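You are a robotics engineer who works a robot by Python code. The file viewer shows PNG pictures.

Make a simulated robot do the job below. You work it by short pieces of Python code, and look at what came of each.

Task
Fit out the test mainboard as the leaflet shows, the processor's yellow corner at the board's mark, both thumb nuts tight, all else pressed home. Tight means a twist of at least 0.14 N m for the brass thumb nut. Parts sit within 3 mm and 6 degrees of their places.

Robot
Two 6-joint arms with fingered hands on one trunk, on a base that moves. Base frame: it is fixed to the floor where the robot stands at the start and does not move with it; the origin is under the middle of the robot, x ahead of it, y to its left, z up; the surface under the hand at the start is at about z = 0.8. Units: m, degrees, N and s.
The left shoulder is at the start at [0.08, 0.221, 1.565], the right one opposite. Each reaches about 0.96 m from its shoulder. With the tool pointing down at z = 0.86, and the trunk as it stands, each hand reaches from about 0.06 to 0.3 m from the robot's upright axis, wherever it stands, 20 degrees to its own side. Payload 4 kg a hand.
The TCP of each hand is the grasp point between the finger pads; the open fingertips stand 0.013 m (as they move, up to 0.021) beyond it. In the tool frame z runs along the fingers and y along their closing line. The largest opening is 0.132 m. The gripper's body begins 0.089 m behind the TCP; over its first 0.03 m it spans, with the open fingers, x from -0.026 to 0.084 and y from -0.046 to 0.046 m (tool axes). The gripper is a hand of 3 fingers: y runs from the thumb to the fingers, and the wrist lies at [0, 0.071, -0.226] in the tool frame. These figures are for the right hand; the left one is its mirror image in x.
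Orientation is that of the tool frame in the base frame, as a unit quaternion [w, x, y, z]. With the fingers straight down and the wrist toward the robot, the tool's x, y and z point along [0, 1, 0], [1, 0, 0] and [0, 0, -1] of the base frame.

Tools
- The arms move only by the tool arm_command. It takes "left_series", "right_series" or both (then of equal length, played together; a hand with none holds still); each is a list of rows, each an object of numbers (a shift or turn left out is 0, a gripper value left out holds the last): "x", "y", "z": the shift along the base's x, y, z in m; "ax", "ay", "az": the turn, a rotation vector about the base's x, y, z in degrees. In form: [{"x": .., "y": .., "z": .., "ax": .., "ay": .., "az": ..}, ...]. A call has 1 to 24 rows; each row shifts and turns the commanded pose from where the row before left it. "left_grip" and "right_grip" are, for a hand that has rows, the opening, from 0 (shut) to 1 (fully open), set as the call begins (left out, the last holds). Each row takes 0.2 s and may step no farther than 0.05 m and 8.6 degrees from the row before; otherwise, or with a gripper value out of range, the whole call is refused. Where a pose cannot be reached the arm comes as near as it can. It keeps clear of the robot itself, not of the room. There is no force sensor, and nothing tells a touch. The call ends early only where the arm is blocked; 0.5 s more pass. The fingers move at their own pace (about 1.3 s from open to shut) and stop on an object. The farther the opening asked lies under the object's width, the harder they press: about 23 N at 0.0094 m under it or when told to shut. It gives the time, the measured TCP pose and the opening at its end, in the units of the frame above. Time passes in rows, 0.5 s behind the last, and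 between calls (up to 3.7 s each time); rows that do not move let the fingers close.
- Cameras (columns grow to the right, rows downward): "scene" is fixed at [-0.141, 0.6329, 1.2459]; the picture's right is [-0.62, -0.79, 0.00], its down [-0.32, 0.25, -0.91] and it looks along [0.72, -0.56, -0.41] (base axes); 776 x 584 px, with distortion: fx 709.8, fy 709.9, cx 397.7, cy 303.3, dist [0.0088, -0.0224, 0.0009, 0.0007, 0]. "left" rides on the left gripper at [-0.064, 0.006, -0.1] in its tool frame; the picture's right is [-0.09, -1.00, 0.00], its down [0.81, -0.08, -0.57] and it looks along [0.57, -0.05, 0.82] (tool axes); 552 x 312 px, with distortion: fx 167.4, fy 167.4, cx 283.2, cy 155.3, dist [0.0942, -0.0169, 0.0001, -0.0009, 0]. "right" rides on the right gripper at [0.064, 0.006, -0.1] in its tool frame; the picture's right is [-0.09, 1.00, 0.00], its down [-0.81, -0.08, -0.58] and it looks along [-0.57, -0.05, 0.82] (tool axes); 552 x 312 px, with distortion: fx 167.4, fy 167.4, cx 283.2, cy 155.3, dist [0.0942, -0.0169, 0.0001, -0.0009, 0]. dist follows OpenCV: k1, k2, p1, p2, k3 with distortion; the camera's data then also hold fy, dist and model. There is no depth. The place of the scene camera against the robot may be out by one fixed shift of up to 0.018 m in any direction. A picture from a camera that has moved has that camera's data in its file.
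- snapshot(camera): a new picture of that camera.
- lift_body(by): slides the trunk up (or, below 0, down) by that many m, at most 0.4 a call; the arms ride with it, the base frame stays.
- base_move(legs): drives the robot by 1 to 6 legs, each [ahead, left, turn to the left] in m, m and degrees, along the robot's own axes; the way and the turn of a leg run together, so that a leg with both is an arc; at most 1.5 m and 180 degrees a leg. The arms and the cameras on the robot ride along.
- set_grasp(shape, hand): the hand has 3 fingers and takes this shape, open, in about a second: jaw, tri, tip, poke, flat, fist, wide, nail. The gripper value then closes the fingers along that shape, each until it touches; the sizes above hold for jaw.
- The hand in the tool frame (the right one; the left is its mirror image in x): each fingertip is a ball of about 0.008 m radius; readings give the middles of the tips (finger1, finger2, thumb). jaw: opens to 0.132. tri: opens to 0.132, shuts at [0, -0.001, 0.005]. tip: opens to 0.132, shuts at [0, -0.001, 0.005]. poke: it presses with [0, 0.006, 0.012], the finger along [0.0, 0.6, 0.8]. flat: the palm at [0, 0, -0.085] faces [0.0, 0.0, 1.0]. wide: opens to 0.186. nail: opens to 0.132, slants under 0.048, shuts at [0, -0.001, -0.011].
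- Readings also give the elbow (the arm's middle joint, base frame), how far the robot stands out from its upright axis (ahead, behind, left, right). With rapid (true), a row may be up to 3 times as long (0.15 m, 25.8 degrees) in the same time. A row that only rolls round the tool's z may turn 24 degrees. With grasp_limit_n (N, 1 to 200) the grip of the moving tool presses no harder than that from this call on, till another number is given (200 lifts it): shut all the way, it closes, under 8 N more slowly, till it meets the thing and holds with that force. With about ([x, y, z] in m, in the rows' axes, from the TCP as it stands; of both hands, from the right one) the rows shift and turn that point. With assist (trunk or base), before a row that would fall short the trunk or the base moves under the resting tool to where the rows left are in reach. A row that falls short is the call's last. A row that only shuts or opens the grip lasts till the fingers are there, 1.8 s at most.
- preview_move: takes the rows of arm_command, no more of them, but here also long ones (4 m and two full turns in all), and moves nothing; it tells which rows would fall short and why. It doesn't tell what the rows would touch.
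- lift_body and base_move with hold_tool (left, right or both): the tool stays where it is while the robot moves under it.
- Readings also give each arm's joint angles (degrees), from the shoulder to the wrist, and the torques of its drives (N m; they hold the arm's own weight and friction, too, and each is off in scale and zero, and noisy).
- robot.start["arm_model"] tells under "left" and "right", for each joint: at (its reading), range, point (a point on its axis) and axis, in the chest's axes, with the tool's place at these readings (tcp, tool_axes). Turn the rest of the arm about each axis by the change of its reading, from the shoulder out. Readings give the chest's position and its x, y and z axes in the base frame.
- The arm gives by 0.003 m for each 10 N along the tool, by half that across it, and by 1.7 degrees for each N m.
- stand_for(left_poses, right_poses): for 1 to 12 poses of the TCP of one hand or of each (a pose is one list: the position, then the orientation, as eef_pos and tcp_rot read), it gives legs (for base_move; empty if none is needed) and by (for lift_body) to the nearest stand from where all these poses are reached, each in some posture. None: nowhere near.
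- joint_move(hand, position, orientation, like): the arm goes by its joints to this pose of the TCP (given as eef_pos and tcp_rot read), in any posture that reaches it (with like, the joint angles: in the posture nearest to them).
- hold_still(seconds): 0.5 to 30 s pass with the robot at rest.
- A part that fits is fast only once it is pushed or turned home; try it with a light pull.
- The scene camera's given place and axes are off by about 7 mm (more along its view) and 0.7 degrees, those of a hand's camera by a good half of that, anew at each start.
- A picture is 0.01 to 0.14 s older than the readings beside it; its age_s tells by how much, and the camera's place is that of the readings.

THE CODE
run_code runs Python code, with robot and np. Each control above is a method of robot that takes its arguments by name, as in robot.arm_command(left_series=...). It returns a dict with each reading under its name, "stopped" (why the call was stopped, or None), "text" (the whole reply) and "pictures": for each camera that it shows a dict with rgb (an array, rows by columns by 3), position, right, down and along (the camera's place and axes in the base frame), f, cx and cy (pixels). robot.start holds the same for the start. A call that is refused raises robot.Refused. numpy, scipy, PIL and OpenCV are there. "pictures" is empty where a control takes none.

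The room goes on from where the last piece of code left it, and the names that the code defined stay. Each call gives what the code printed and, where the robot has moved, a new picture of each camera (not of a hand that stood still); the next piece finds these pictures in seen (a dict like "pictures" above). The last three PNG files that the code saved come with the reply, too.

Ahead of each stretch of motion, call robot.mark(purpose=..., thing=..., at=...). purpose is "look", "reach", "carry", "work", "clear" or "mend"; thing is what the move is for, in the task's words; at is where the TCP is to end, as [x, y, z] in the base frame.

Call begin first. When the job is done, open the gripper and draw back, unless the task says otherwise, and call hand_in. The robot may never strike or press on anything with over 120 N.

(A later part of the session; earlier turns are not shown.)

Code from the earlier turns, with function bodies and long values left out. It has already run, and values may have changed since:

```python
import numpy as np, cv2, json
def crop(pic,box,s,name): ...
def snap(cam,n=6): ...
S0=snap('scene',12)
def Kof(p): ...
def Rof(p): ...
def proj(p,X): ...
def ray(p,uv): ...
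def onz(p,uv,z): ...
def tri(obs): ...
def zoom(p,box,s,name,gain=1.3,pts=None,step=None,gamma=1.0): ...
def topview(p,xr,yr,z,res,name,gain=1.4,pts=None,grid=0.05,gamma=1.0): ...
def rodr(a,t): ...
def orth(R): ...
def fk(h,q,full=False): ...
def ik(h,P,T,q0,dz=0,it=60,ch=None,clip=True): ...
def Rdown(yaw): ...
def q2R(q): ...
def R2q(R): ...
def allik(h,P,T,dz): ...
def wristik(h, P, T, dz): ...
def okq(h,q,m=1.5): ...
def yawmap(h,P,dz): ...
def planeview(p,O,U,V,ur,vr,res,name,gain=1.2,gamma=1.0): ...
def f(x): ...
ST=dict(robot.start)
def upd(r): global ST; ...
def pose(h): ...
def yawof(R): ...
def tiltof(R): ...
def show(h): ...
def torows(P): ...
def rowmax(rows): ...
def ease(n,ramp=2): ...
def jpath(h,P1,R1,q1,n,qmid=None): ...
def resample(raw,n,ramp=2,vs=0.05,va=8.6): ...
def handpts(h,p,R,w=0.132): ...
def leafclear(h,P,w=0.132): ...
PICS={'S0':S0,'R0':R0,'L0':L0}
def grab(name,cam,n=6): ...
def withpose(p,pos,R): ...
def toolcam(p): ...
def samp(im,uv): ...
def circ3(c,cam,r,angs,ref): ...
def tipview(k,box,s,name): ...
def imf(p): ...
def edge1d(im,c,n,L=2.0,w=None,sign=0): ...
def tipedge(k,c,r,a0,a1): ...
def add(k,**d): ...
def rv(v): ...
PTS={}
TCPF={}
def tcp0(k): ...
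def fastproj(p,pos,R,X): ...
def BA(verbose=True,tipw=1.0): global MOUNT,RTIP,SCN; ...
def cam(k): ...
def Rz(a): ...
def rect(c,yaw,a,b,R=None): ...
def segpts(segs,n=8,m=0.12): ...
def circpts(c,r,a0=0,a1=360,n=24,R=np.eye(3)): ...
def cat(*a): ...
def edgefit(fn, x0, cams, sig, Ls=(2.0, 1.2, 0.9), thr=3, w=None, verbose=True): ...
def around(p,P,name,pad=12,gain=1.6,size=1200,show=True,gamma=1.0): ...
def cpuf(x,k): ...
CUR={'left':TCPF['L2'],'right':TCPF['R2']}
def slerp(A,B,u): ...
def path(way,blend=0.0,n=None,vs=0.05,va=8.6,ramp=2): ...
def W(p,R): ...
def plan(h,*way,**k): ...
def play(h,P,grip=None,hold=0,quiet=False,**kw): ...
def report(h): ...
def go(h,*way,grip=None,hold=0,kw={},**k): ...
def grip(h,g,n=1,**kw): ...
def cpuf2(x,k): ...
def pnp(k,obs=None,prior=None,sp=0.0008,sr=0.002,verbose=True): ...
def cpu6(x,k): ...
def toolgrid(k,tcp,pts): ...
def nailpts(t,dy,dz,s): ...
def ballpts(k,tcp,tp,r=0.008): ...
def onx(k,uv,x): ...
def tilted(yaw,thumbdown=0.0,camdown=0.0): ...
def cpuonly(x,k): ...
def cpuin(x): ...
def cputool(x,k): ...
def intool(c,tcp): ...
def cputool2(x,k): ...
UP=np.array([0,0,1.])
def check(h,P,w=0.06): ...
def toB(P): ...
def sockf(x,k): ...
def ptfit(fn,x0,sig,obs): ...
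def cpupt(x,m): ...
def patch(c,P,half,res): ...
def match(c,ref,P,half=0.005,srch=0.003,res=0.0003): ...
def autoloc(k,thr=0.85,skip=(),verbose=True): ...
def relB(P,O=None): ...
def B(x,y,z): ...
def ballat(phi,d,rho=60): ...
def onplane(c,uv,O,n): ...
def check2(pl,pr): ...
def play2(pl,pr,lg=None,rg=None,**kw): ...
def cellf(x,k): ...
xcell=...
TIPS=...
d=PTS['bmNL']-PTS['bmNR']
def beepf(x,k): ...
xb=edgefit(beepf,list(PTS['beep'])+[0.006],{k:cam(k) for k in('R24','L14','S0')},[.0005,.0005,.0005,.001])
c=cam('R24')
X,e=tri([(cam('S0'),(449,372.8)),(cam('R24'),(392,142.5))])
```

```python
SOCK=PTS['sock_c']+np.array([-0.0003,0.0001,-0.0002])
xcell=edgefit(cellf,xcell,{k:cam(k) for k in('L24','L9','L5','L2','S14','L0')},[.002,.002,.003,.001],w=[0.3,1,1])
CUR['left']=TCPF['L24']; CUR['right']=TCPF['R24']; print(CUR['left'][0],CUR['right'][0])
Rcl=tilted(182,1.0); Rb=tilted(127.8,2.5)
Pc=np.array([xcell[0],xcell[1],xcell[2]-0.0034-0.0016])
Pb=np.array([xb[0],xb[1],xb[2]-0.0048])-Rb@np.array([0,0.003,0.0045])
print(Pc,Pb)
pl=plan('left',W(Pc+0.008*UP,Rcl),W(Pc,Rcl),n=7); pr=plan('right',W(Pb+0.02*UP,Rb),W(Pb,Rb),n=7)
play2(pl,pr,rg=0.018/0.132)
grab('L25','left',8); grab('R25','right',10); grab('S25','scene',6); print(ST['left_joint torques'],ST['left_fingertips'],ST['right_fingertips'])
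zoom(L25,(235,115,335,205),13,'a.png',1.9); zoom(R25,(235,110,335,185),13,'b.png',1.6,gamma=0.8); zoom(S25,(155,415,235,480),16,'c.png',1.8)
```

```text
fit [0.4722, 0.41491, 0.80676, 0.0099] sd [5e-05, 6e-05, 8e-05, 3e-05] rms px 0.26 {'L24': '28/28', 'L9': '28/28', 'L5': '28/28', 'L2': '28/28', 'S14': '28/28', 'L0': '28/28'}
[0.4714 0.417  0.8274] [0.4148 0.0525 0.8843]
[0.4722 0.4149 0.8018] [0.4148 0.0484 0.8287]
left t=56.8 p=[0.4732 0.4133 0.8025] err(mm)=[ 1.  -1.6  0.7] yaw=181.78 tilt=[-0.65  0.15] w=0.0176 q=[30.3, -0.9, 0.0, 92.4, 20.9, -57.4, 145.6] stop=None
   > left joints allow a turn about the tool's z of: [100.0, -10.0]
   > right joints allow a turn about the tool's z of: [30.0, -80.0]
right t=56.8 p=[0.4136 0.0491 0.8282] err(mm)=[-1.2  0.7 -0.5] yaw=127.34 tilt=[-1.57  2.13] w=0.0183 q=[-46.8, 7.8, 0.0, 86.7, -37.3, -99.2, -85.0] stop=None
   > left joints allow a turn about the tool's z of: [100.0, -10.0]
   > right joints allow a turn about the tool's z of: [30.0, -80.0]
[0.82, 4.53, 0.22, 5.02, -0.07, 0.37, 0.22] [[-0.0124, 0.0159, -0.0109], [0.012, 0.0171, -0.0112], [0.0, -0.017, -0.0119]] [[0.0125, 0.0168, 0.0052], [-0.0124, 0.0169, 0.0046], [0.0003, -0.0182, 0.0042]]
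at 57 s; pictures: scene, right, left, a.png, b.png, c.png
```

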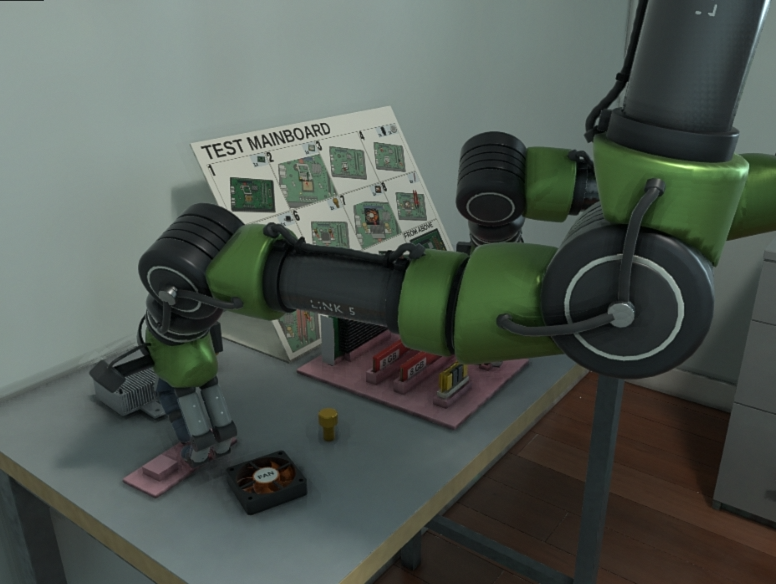

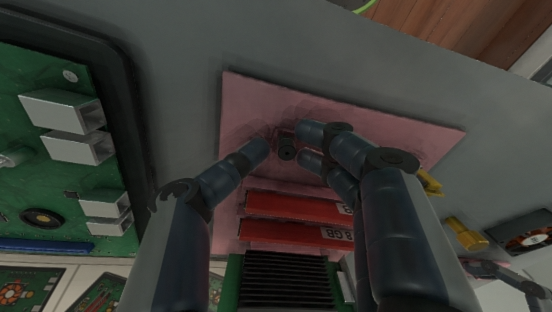

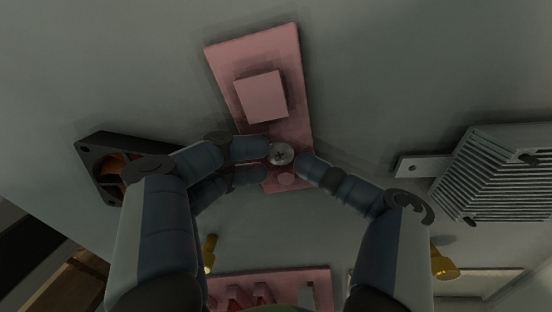

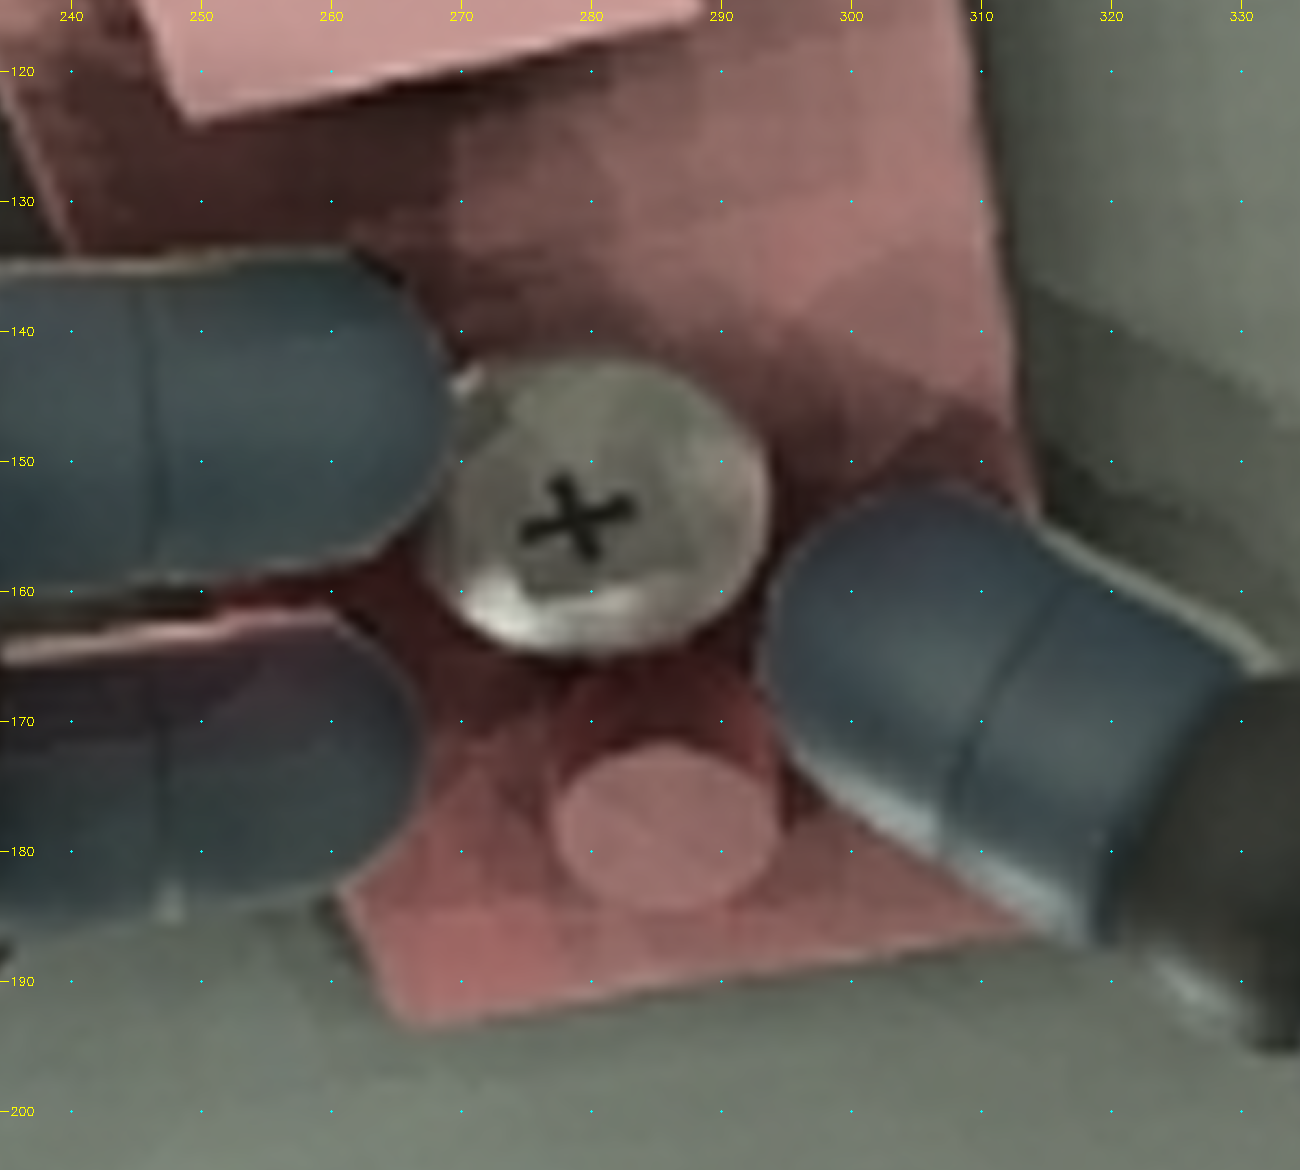

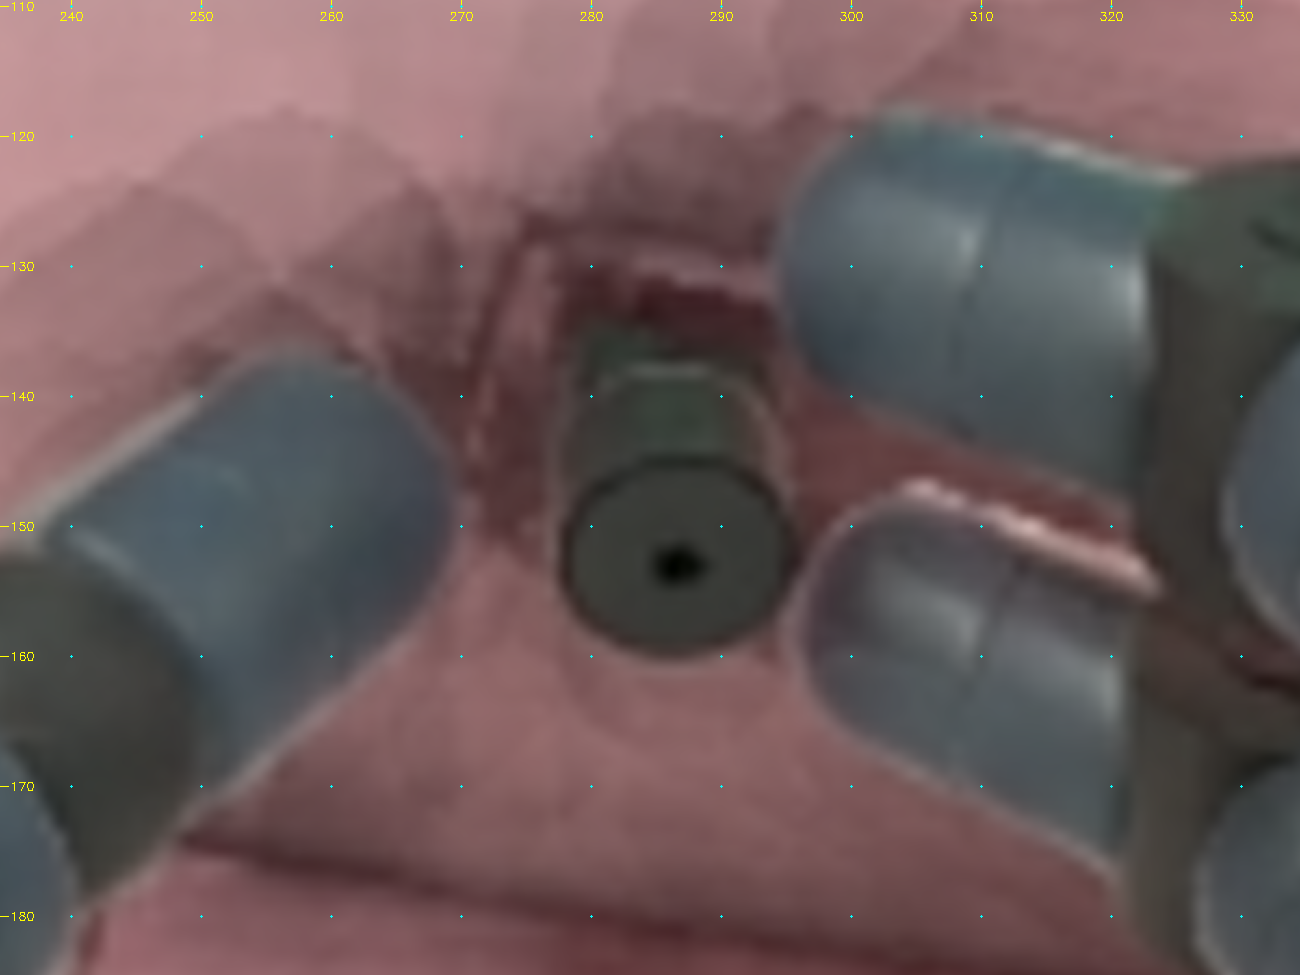

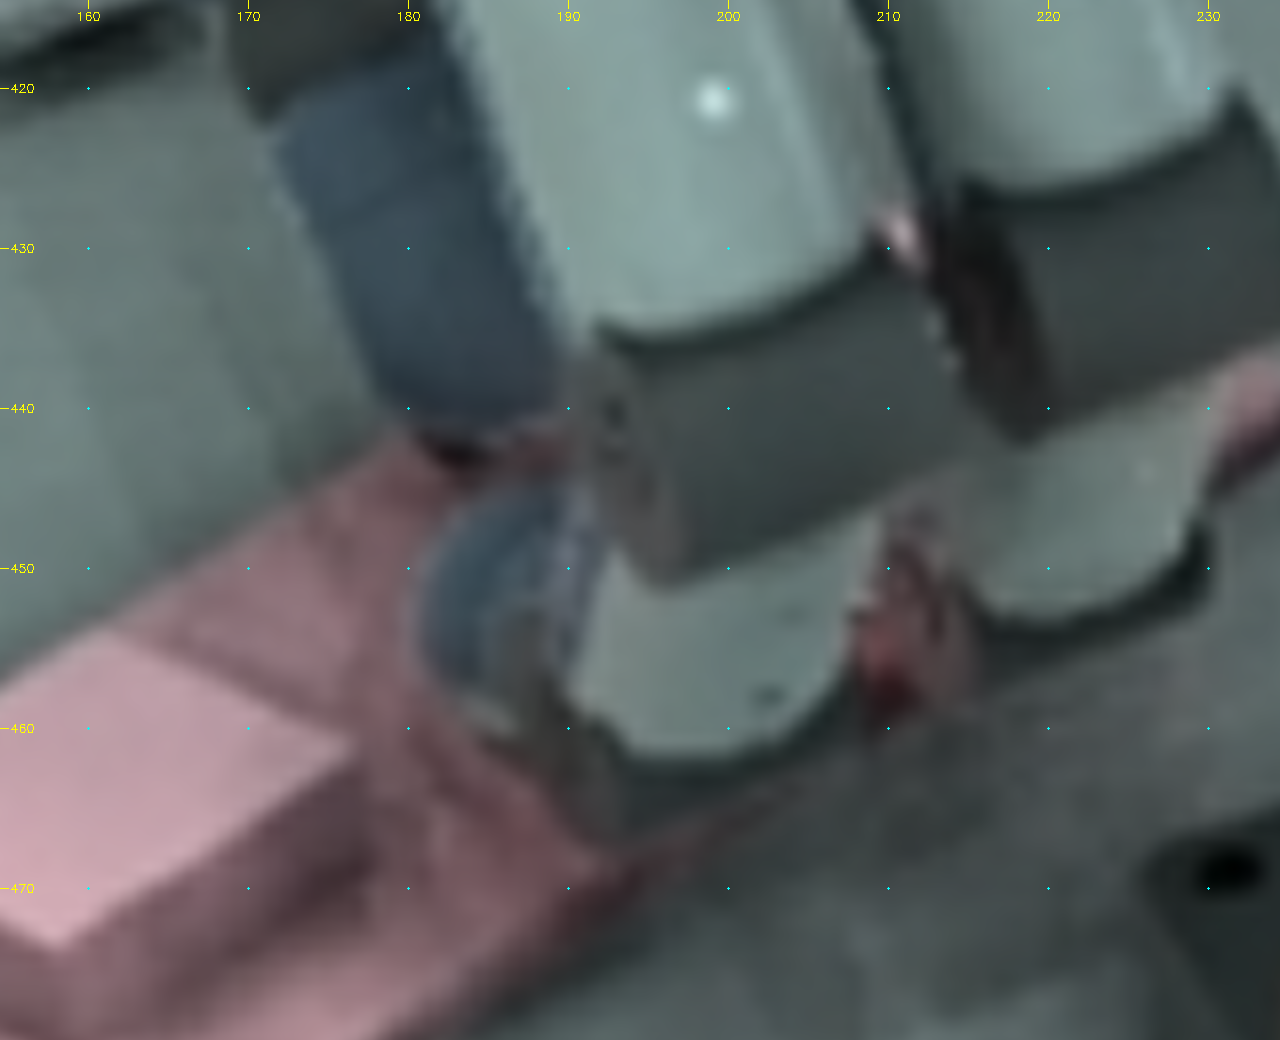

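```python
add('L25',cell=(278.9,154.5),post=(285.7,178.2),mat2=(264.8,194)); pnp('L25')
P,R=TCPF['L25']; print('cell in tool',R.T@(xcell[:3]-P))
zoom(R25,(0,55,150,260),6,'a.png',1.4)
add('R25',beep=(286.7,153),bmNR=(223.2,70.3),bmNL=(466.3,131.5))
autoloc('R25',thr=0.8)
P,R=TCPF['R25']; print('beeper top in tool',R.T@(xb[:3]-P))
```

```text
L25 tcp [0.4731 0.4136 0.803 ] d [ 0.1 -0.1 -0.6] yaw 181.77 [-0.64  0.16] {'cell': [-0.1, 0.0], 'post': [-0.1, 0.2], 'mat2': [0.2, -0.4]}
cell in tool [-0.0013  0.0009 -0.0038]
{'hold_c': 0.96}
R25 tcp [0.4135 0.0478 0.8279] d [-1.  -1.2 -0.4] yaw 127.36 [-1.5   2.16] {'hold_c': [-0.0, -0.0], 'beep': [0.2, -0.4], 'bmNR': [-0.3, 0.3], 'bmNL': [0.0, 0.0]}
beeper top in tool [-0.0014  0.0029 -0.0011]
at 57 s; pictures: a.png
```

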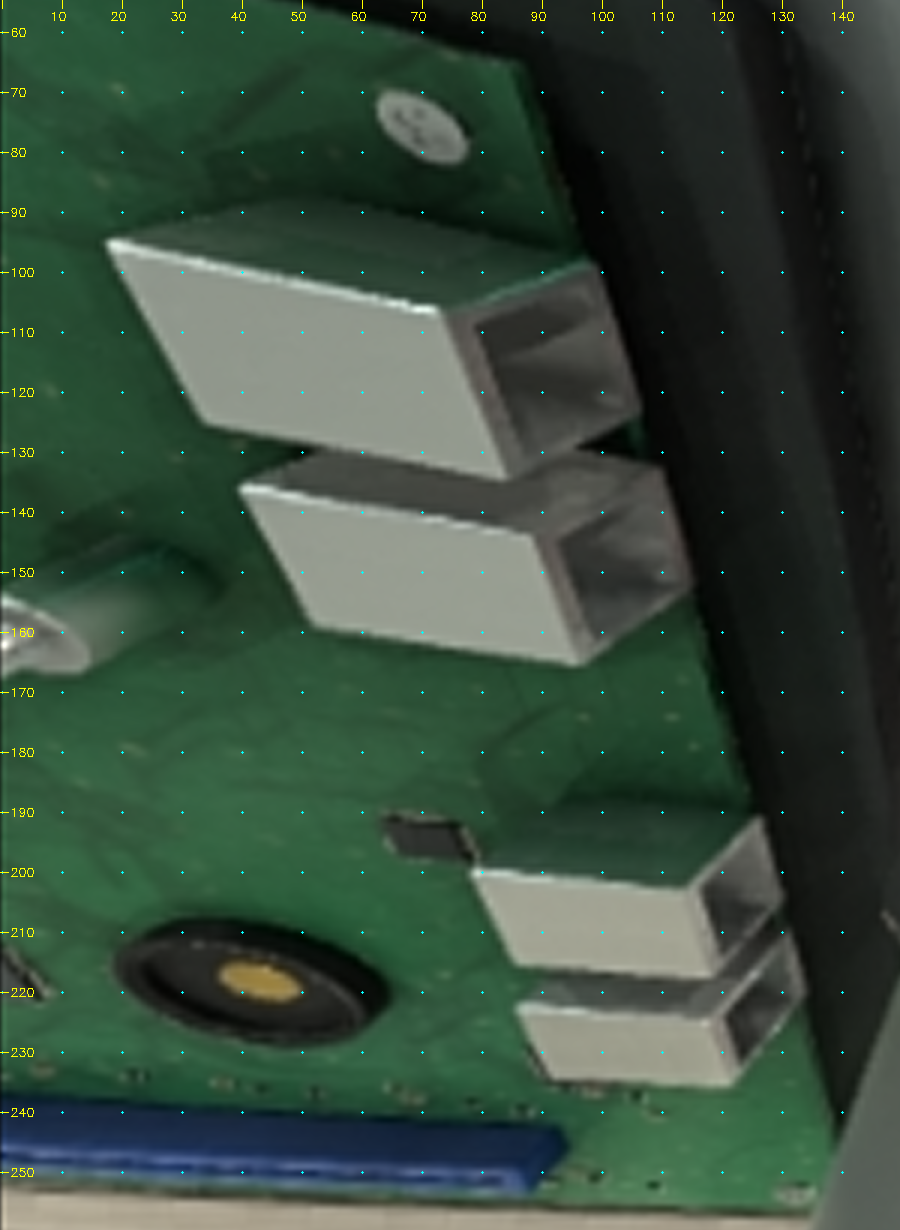

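```python
cl,cr=CUR['left'],CUR['right']
pl=[cl,(cl[0]-0.0008*cl[1][:,0],cl[1])]; pl+=[pl[-1]]*3
pr=[cr,(cr[0]-0.0014*cr[1][:,0],cr[1])]; pr+=[pr[-1]]*3
play2(pl,pr,lg=0,rg=0,grasp_limit_n=6)
grab('L26','left',8); grab('R26','right',10); print(ST['left_fingertips'],ST['right_fingertips'])
zoom(L26,(235,115,335,205),13,'a.png',1.9); zoom(R26,(235,110,335,185),13,'b.png',1.6,gamma=0.8)
```

```text
left t=58.2 p=[0.4725 0.4132 0.8027] err(mm)=[ 0.3 -2.5  0.9] yaw=181.78 tilt=[-0.65  0.15] w=0.0080 q=[30.4, -0.9, 0.0, 92.5, 20.9, -57.5, 145.5] stop=None
   > left joints allow a turn about the tool's z of: [100.0, -10.0]
   > right joints allow a turn about the tool's z of: [30.0, -80.0]
right t=58.2 p=[0.4147 0.048  0.8282] err(mm)=[-1.2 -1.3 -0.5] yaw=127.34 tilt=[-1.57  2.13] w=0.0012 q=[-46.7, 8.0, 0.0, 86.4, -37.3, -99.0, -85.0] stop=None
   > left joints allow a turn about the tool's z of: [100.0, -10.0]
   > right joints allow a turn about the tool's z of: [30.0, -80.0]
[[-0.012, 0.0129, -0.011], [0.0118, 0.011, -0.0112], [0.0, -0.0129, -0.0131]] [[0.0124, 0.0091, 0.0054], [-0.0122, 0.0085, 0.0055], [0.0, -0.0098, 0.0035]]
at 58 s; pictures: scene, right, left, a.png, b.png
```

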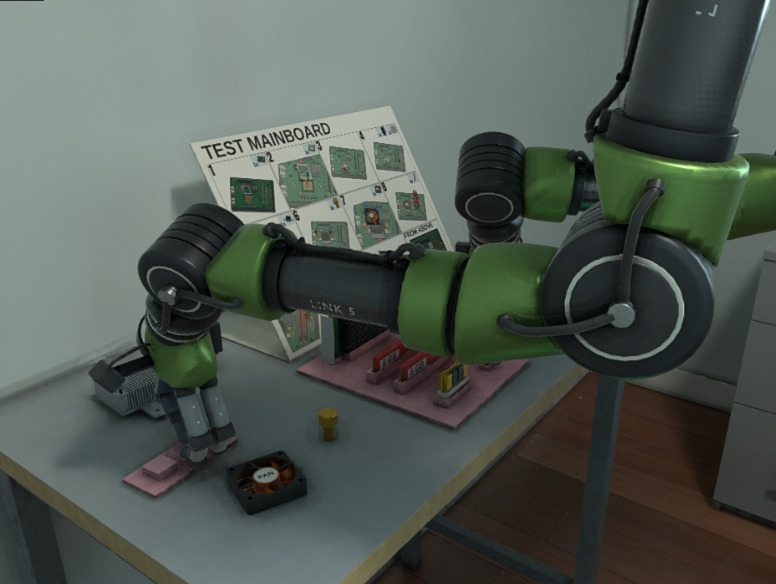

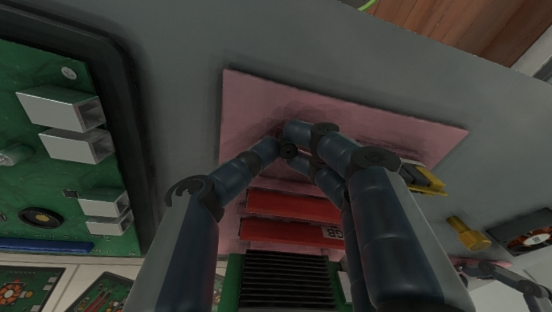

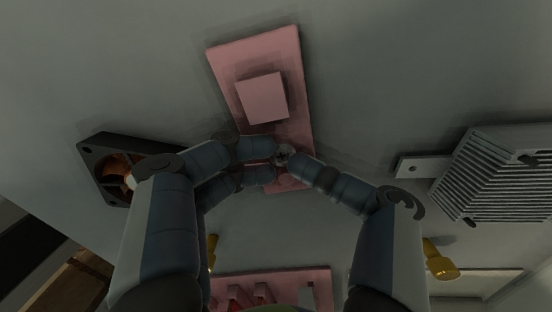

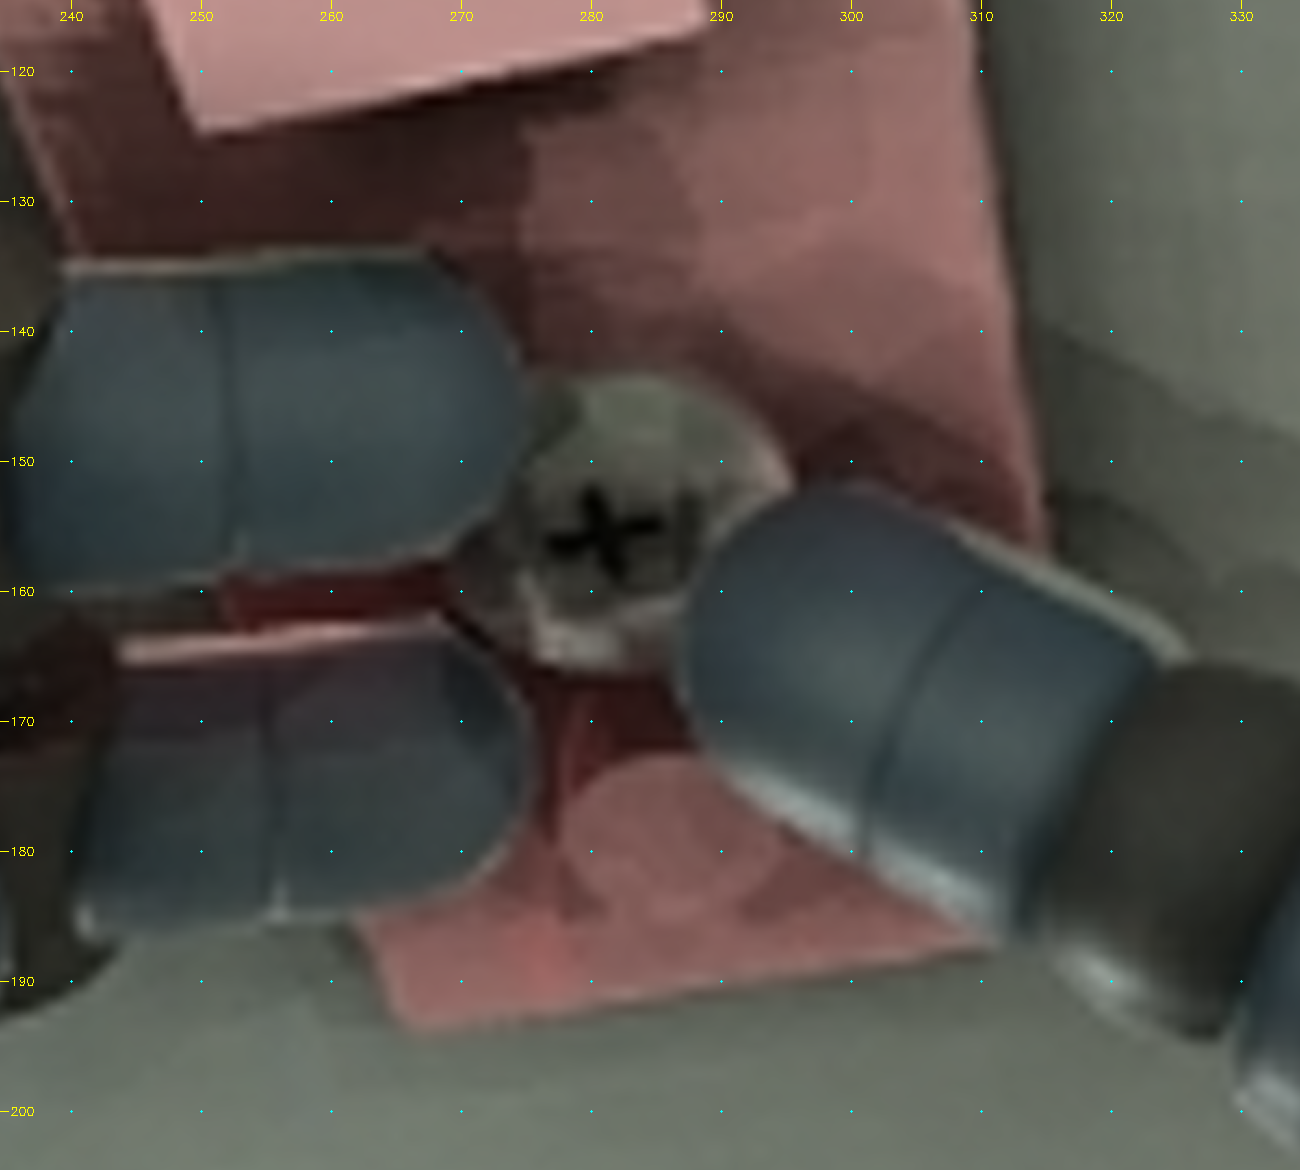

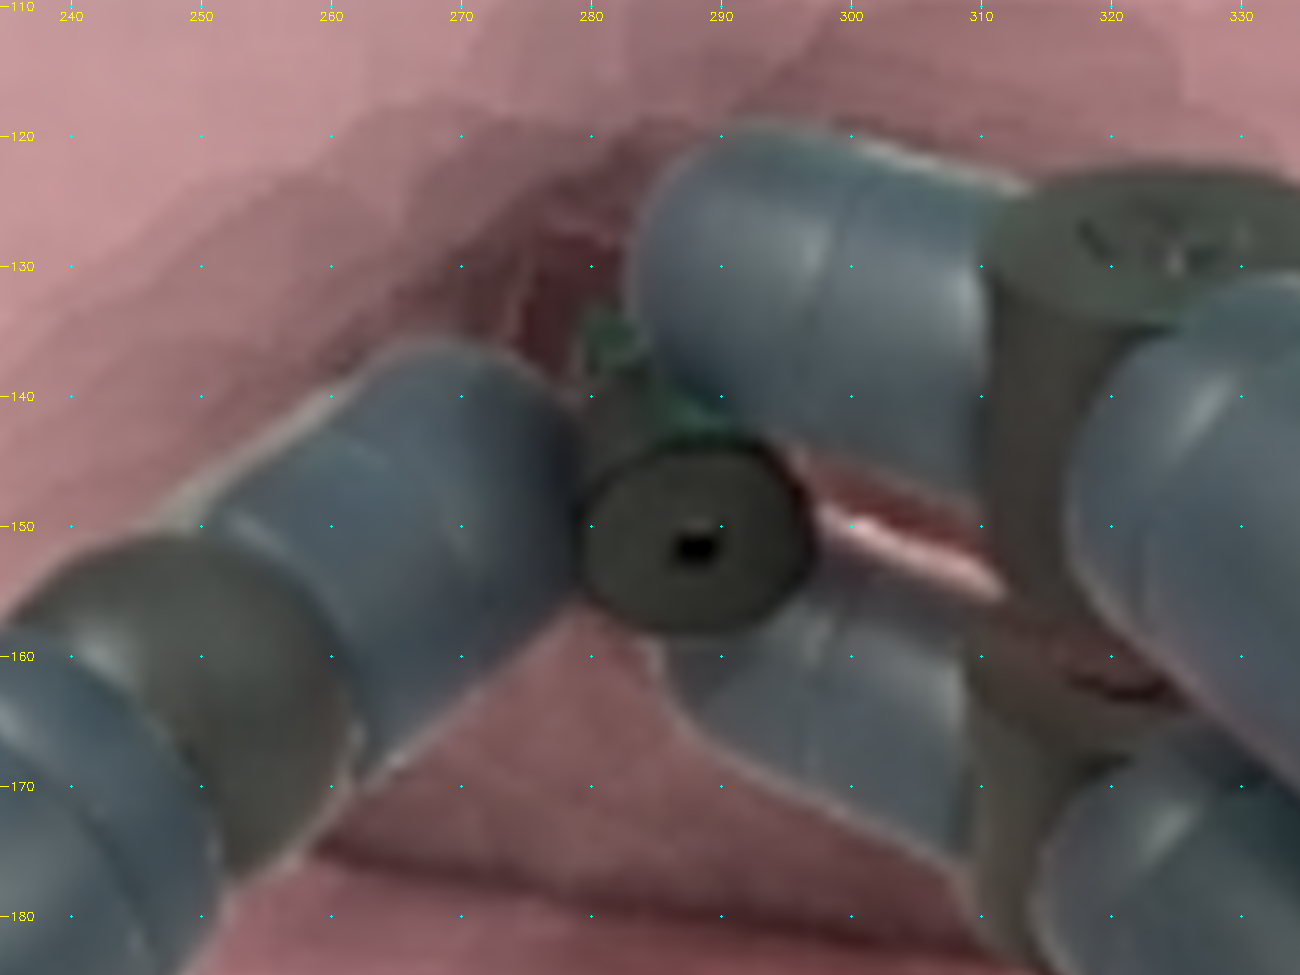

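```python
robot.mark(purpose='carry',thing='beeper and coin cell',at=[0.515,-0.279,0.84])
cl,cr=CUR['left'],CUR['right']
pl=plan('left',W(cl[0]+0.016*UP,cl[1]),n=3); pr=plan('right',W(cr[0]+0.022*UP,cr[1]),n=3)
play2(pl,pr)
grab('L27','left',8); grab('R27','right',12); grab('S27','scene',6)
zoom(L27,(235,115,335,205),13,'a.png',1.9); zoom(R27,(255,105,320,170),18,'b.png',1.8,gamma=0.7); zoom(S27,(460,325,520,380),20,'c.png',1.8)
```

```text
left t=59.5 p=[0.4717 0.4123 0.818 ] err(mm)=[-0.5 -3.4  0.2] yaw=181.78 tilt=[-0.81  0.15] w=0.0082 q=[30.4, -1.2, 0.0, 95.1, 20.4, -59.8, 146.5] stop=None
   > left joints allow a turn about the tool's z of: [100.0, -10.0]
   > right joints allow a turn about the tool's z of: [20.0, -80.0]
right t=59.5 p=[0.4171 0.0498 0.8501] err(mm)=[ 1.2  0.5 -0.6] yaw=127.34 tilt=[-1.57  2.13] w=0.0011 q=[-46.7, 8.2, 0.0, 89.9, -37.7, -101.9, -87.3] stop=None
   > left joints allow a turn about the tool's z of: [100.0, -10.0]
   > right joints allow a turn about the tool's z of: [20.0, -80.0]
at 59 s; pictures: scene, right, left, a.png, b.png, c.png
```

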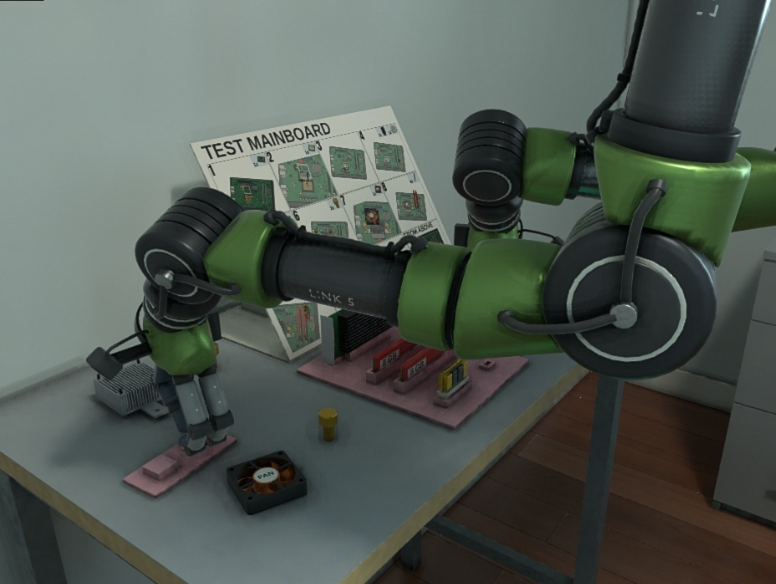

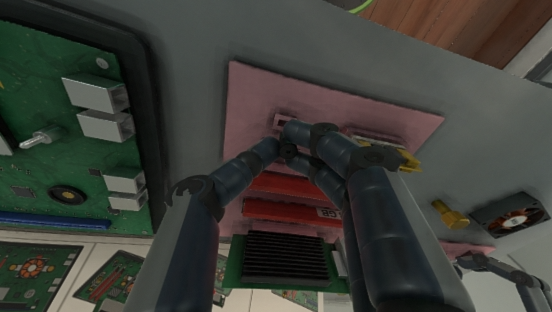

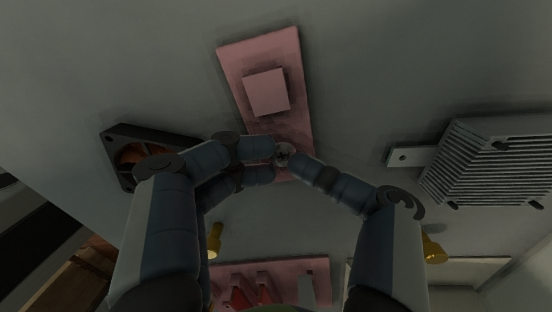

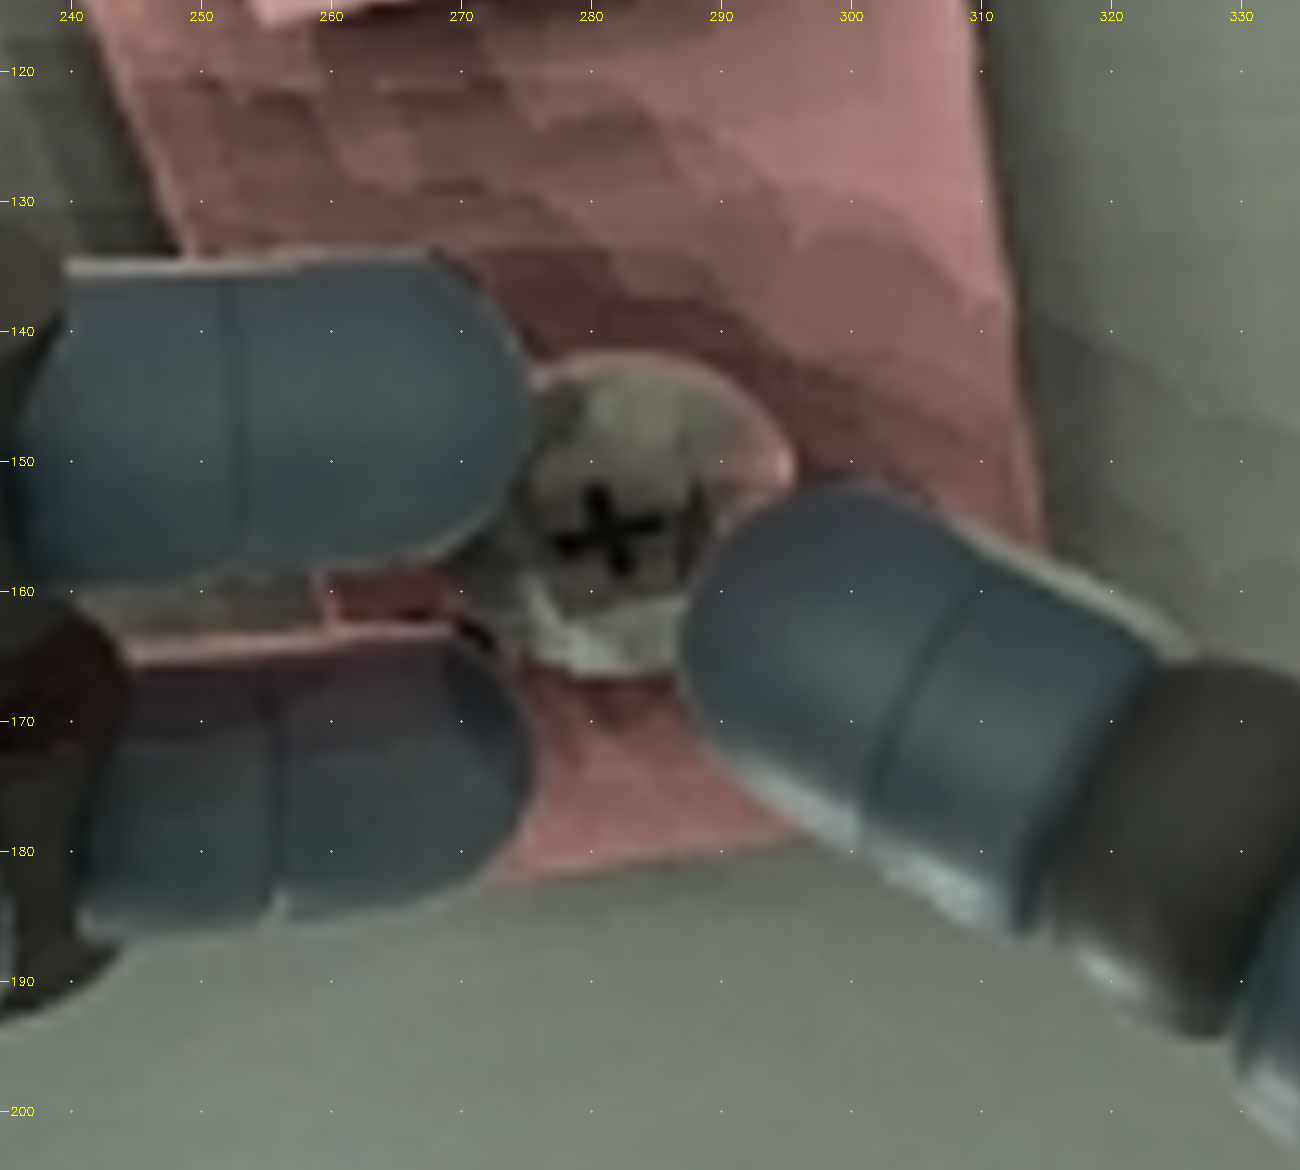

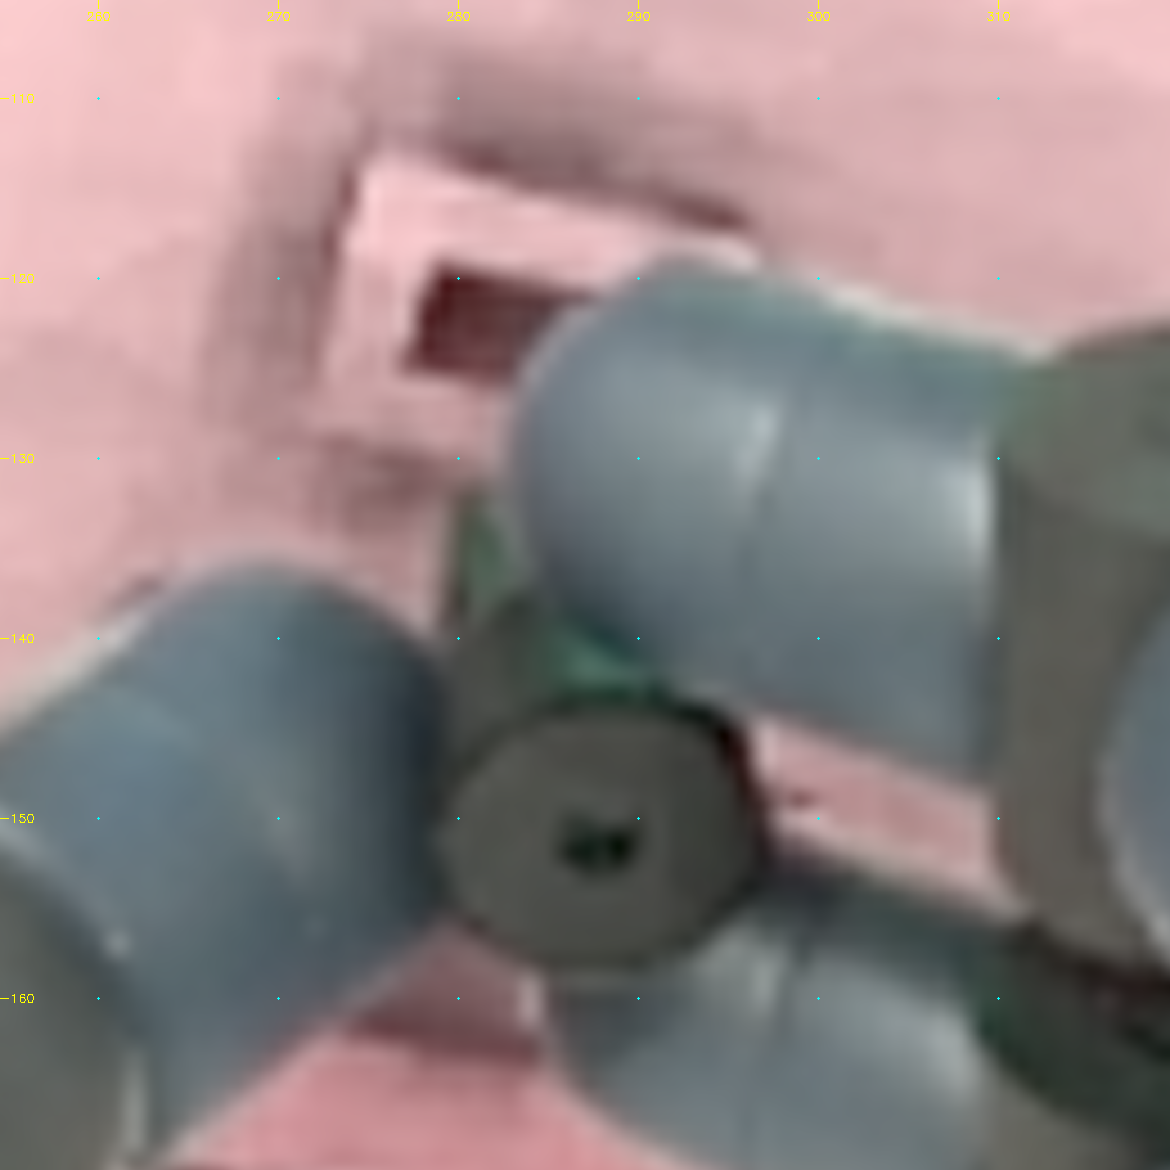

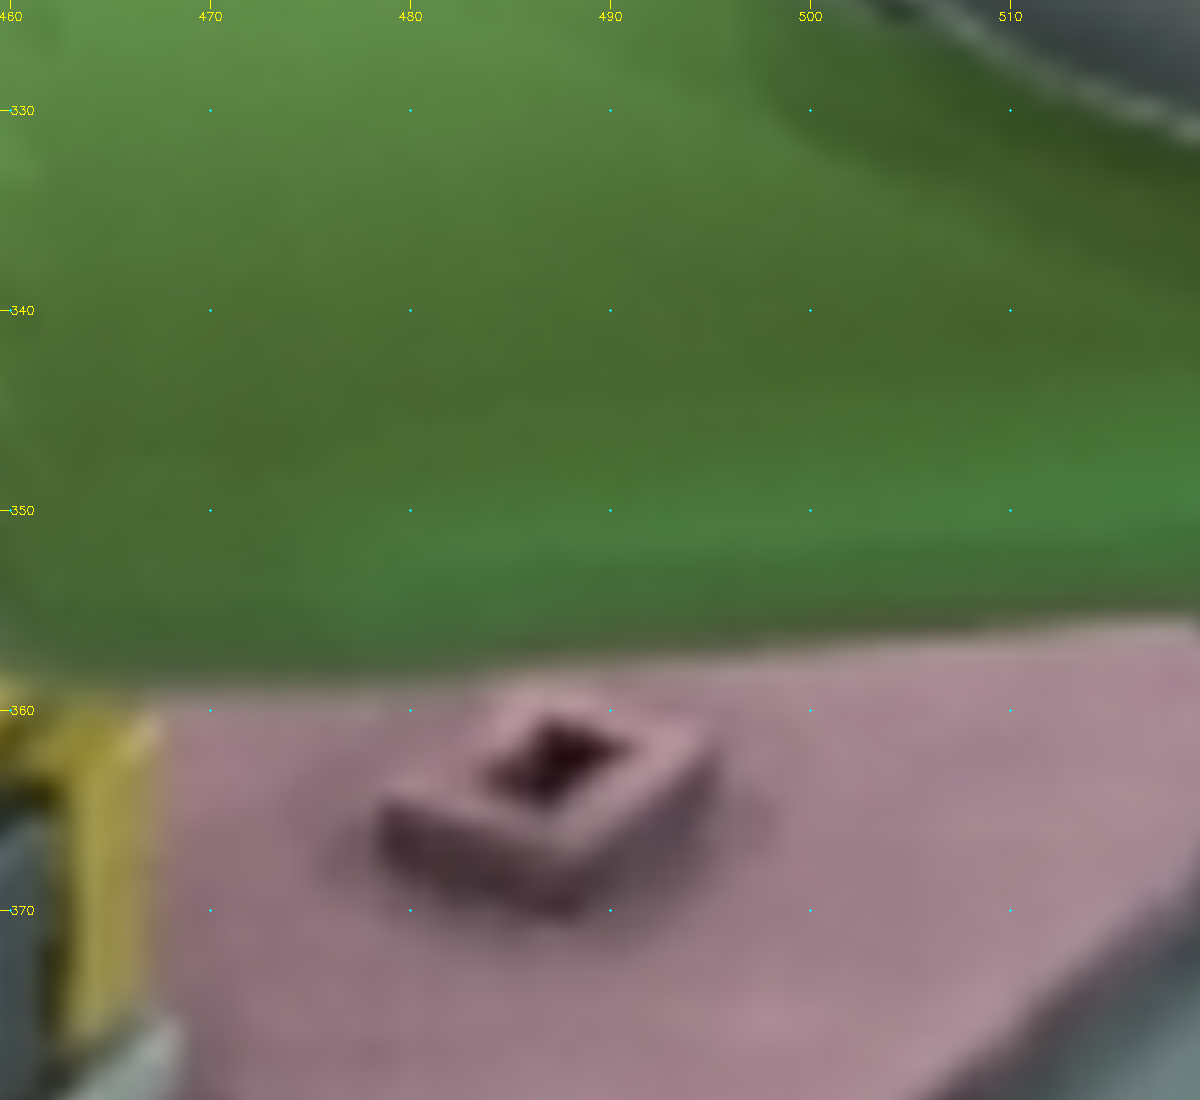

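```python
HOLD=PTS['hold_c']
for nm,o in {'port3a':dict(R25=(78.3,199.3),R24=(136.8,147.3)),'port3b':dict(R25=(86,216),R24=(140,161.5)),'port4b':dict(R25=(92,234.7),R24=(142,176.3))}.items():
    X,e=tri([(cam(k),uv) for k,uv in o.items()]); print(nm,relB(X,HOLD),e)
def holdf(x,k):
    c=cam(k); d=c['position']-x[:3]; a=np.degrees(np.arctan2(d[1],d[0]))
    far=circpts([x[0],x[1],x[2]],x[3],a+110,a+250,14); near=circpts([x[0],x[1],0.8165],x[3],a-60,a+60,10)
    return cat(far,near) if k!='L14' else cat(far)
xh=edgefit(holdf,[HOLD[0],HOLD[1],0.821,0.012],{k:cam(k) for k in('R25','R24','S0','L19')},[.002,.002,.003,.002],w=[0,1,0])
around(cam('R25'),holdf(xh,'R25')[0],'a.png',gain=3,gamma=0.7); around(cam('L19'),holdf(xh,'L19')[0],'b.png',gain=3,gamma=0.7)
YEL=PTS['yel']
cl,cr=CUR['left'],CUR['right']
Rb2=Rz(-2.2)@cr[1]
pl=plan('left',W(cl[0]+0.07*UP,Rdown(180)),W([0.47,0.17,0.905],Rdown(145)),W([0.53,-0.03,0.895],Rdown(116)),W([xh[0],xh[1],0.858],tilted(112,1)),blend=0.04,n=24)
pr=plan('right',W(cr[0]+0.05*UP,cr[1]),W([0.50,-0.24,0.90],Rb2),W([YEL[0]+0.002,YEL[1]-0.003,0.875],Rb2),blend=0.03,n=19); pr=pr+[pr[-1]]*5
check2(pl,pr)
```

```text
port3a [[-45.01  41.55  10.9 ]] [[-0.3, -0.1], [0.1, 0.1]]
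port3b [[-27.45  42.48  12.  ]] [[-0.2, -0.0], [0.1, 0.0]]
port4b [[-10.39  45.16  16.46]] [[-0.8, -0.1], [0.5, 0.1]]
fit [0.57673, -0.08254, 0.82005, 0.01193] sd [7e-05, 6e-05, 8e-05, 6e-05] rms px 0.25 {'R25': '24/24', 'R24': '24/24', 'S0': '24/24', 'L19': '23/24'}
24 [0.027 4.078] [0.023 0.205] (np.float64(0.067), np.float64(0.191)) (np.float64(0.162), np.float64(0.341))
hands apart 0.058
every row is in reach
at 59 s; pictures: scene, a.png, b.png
```

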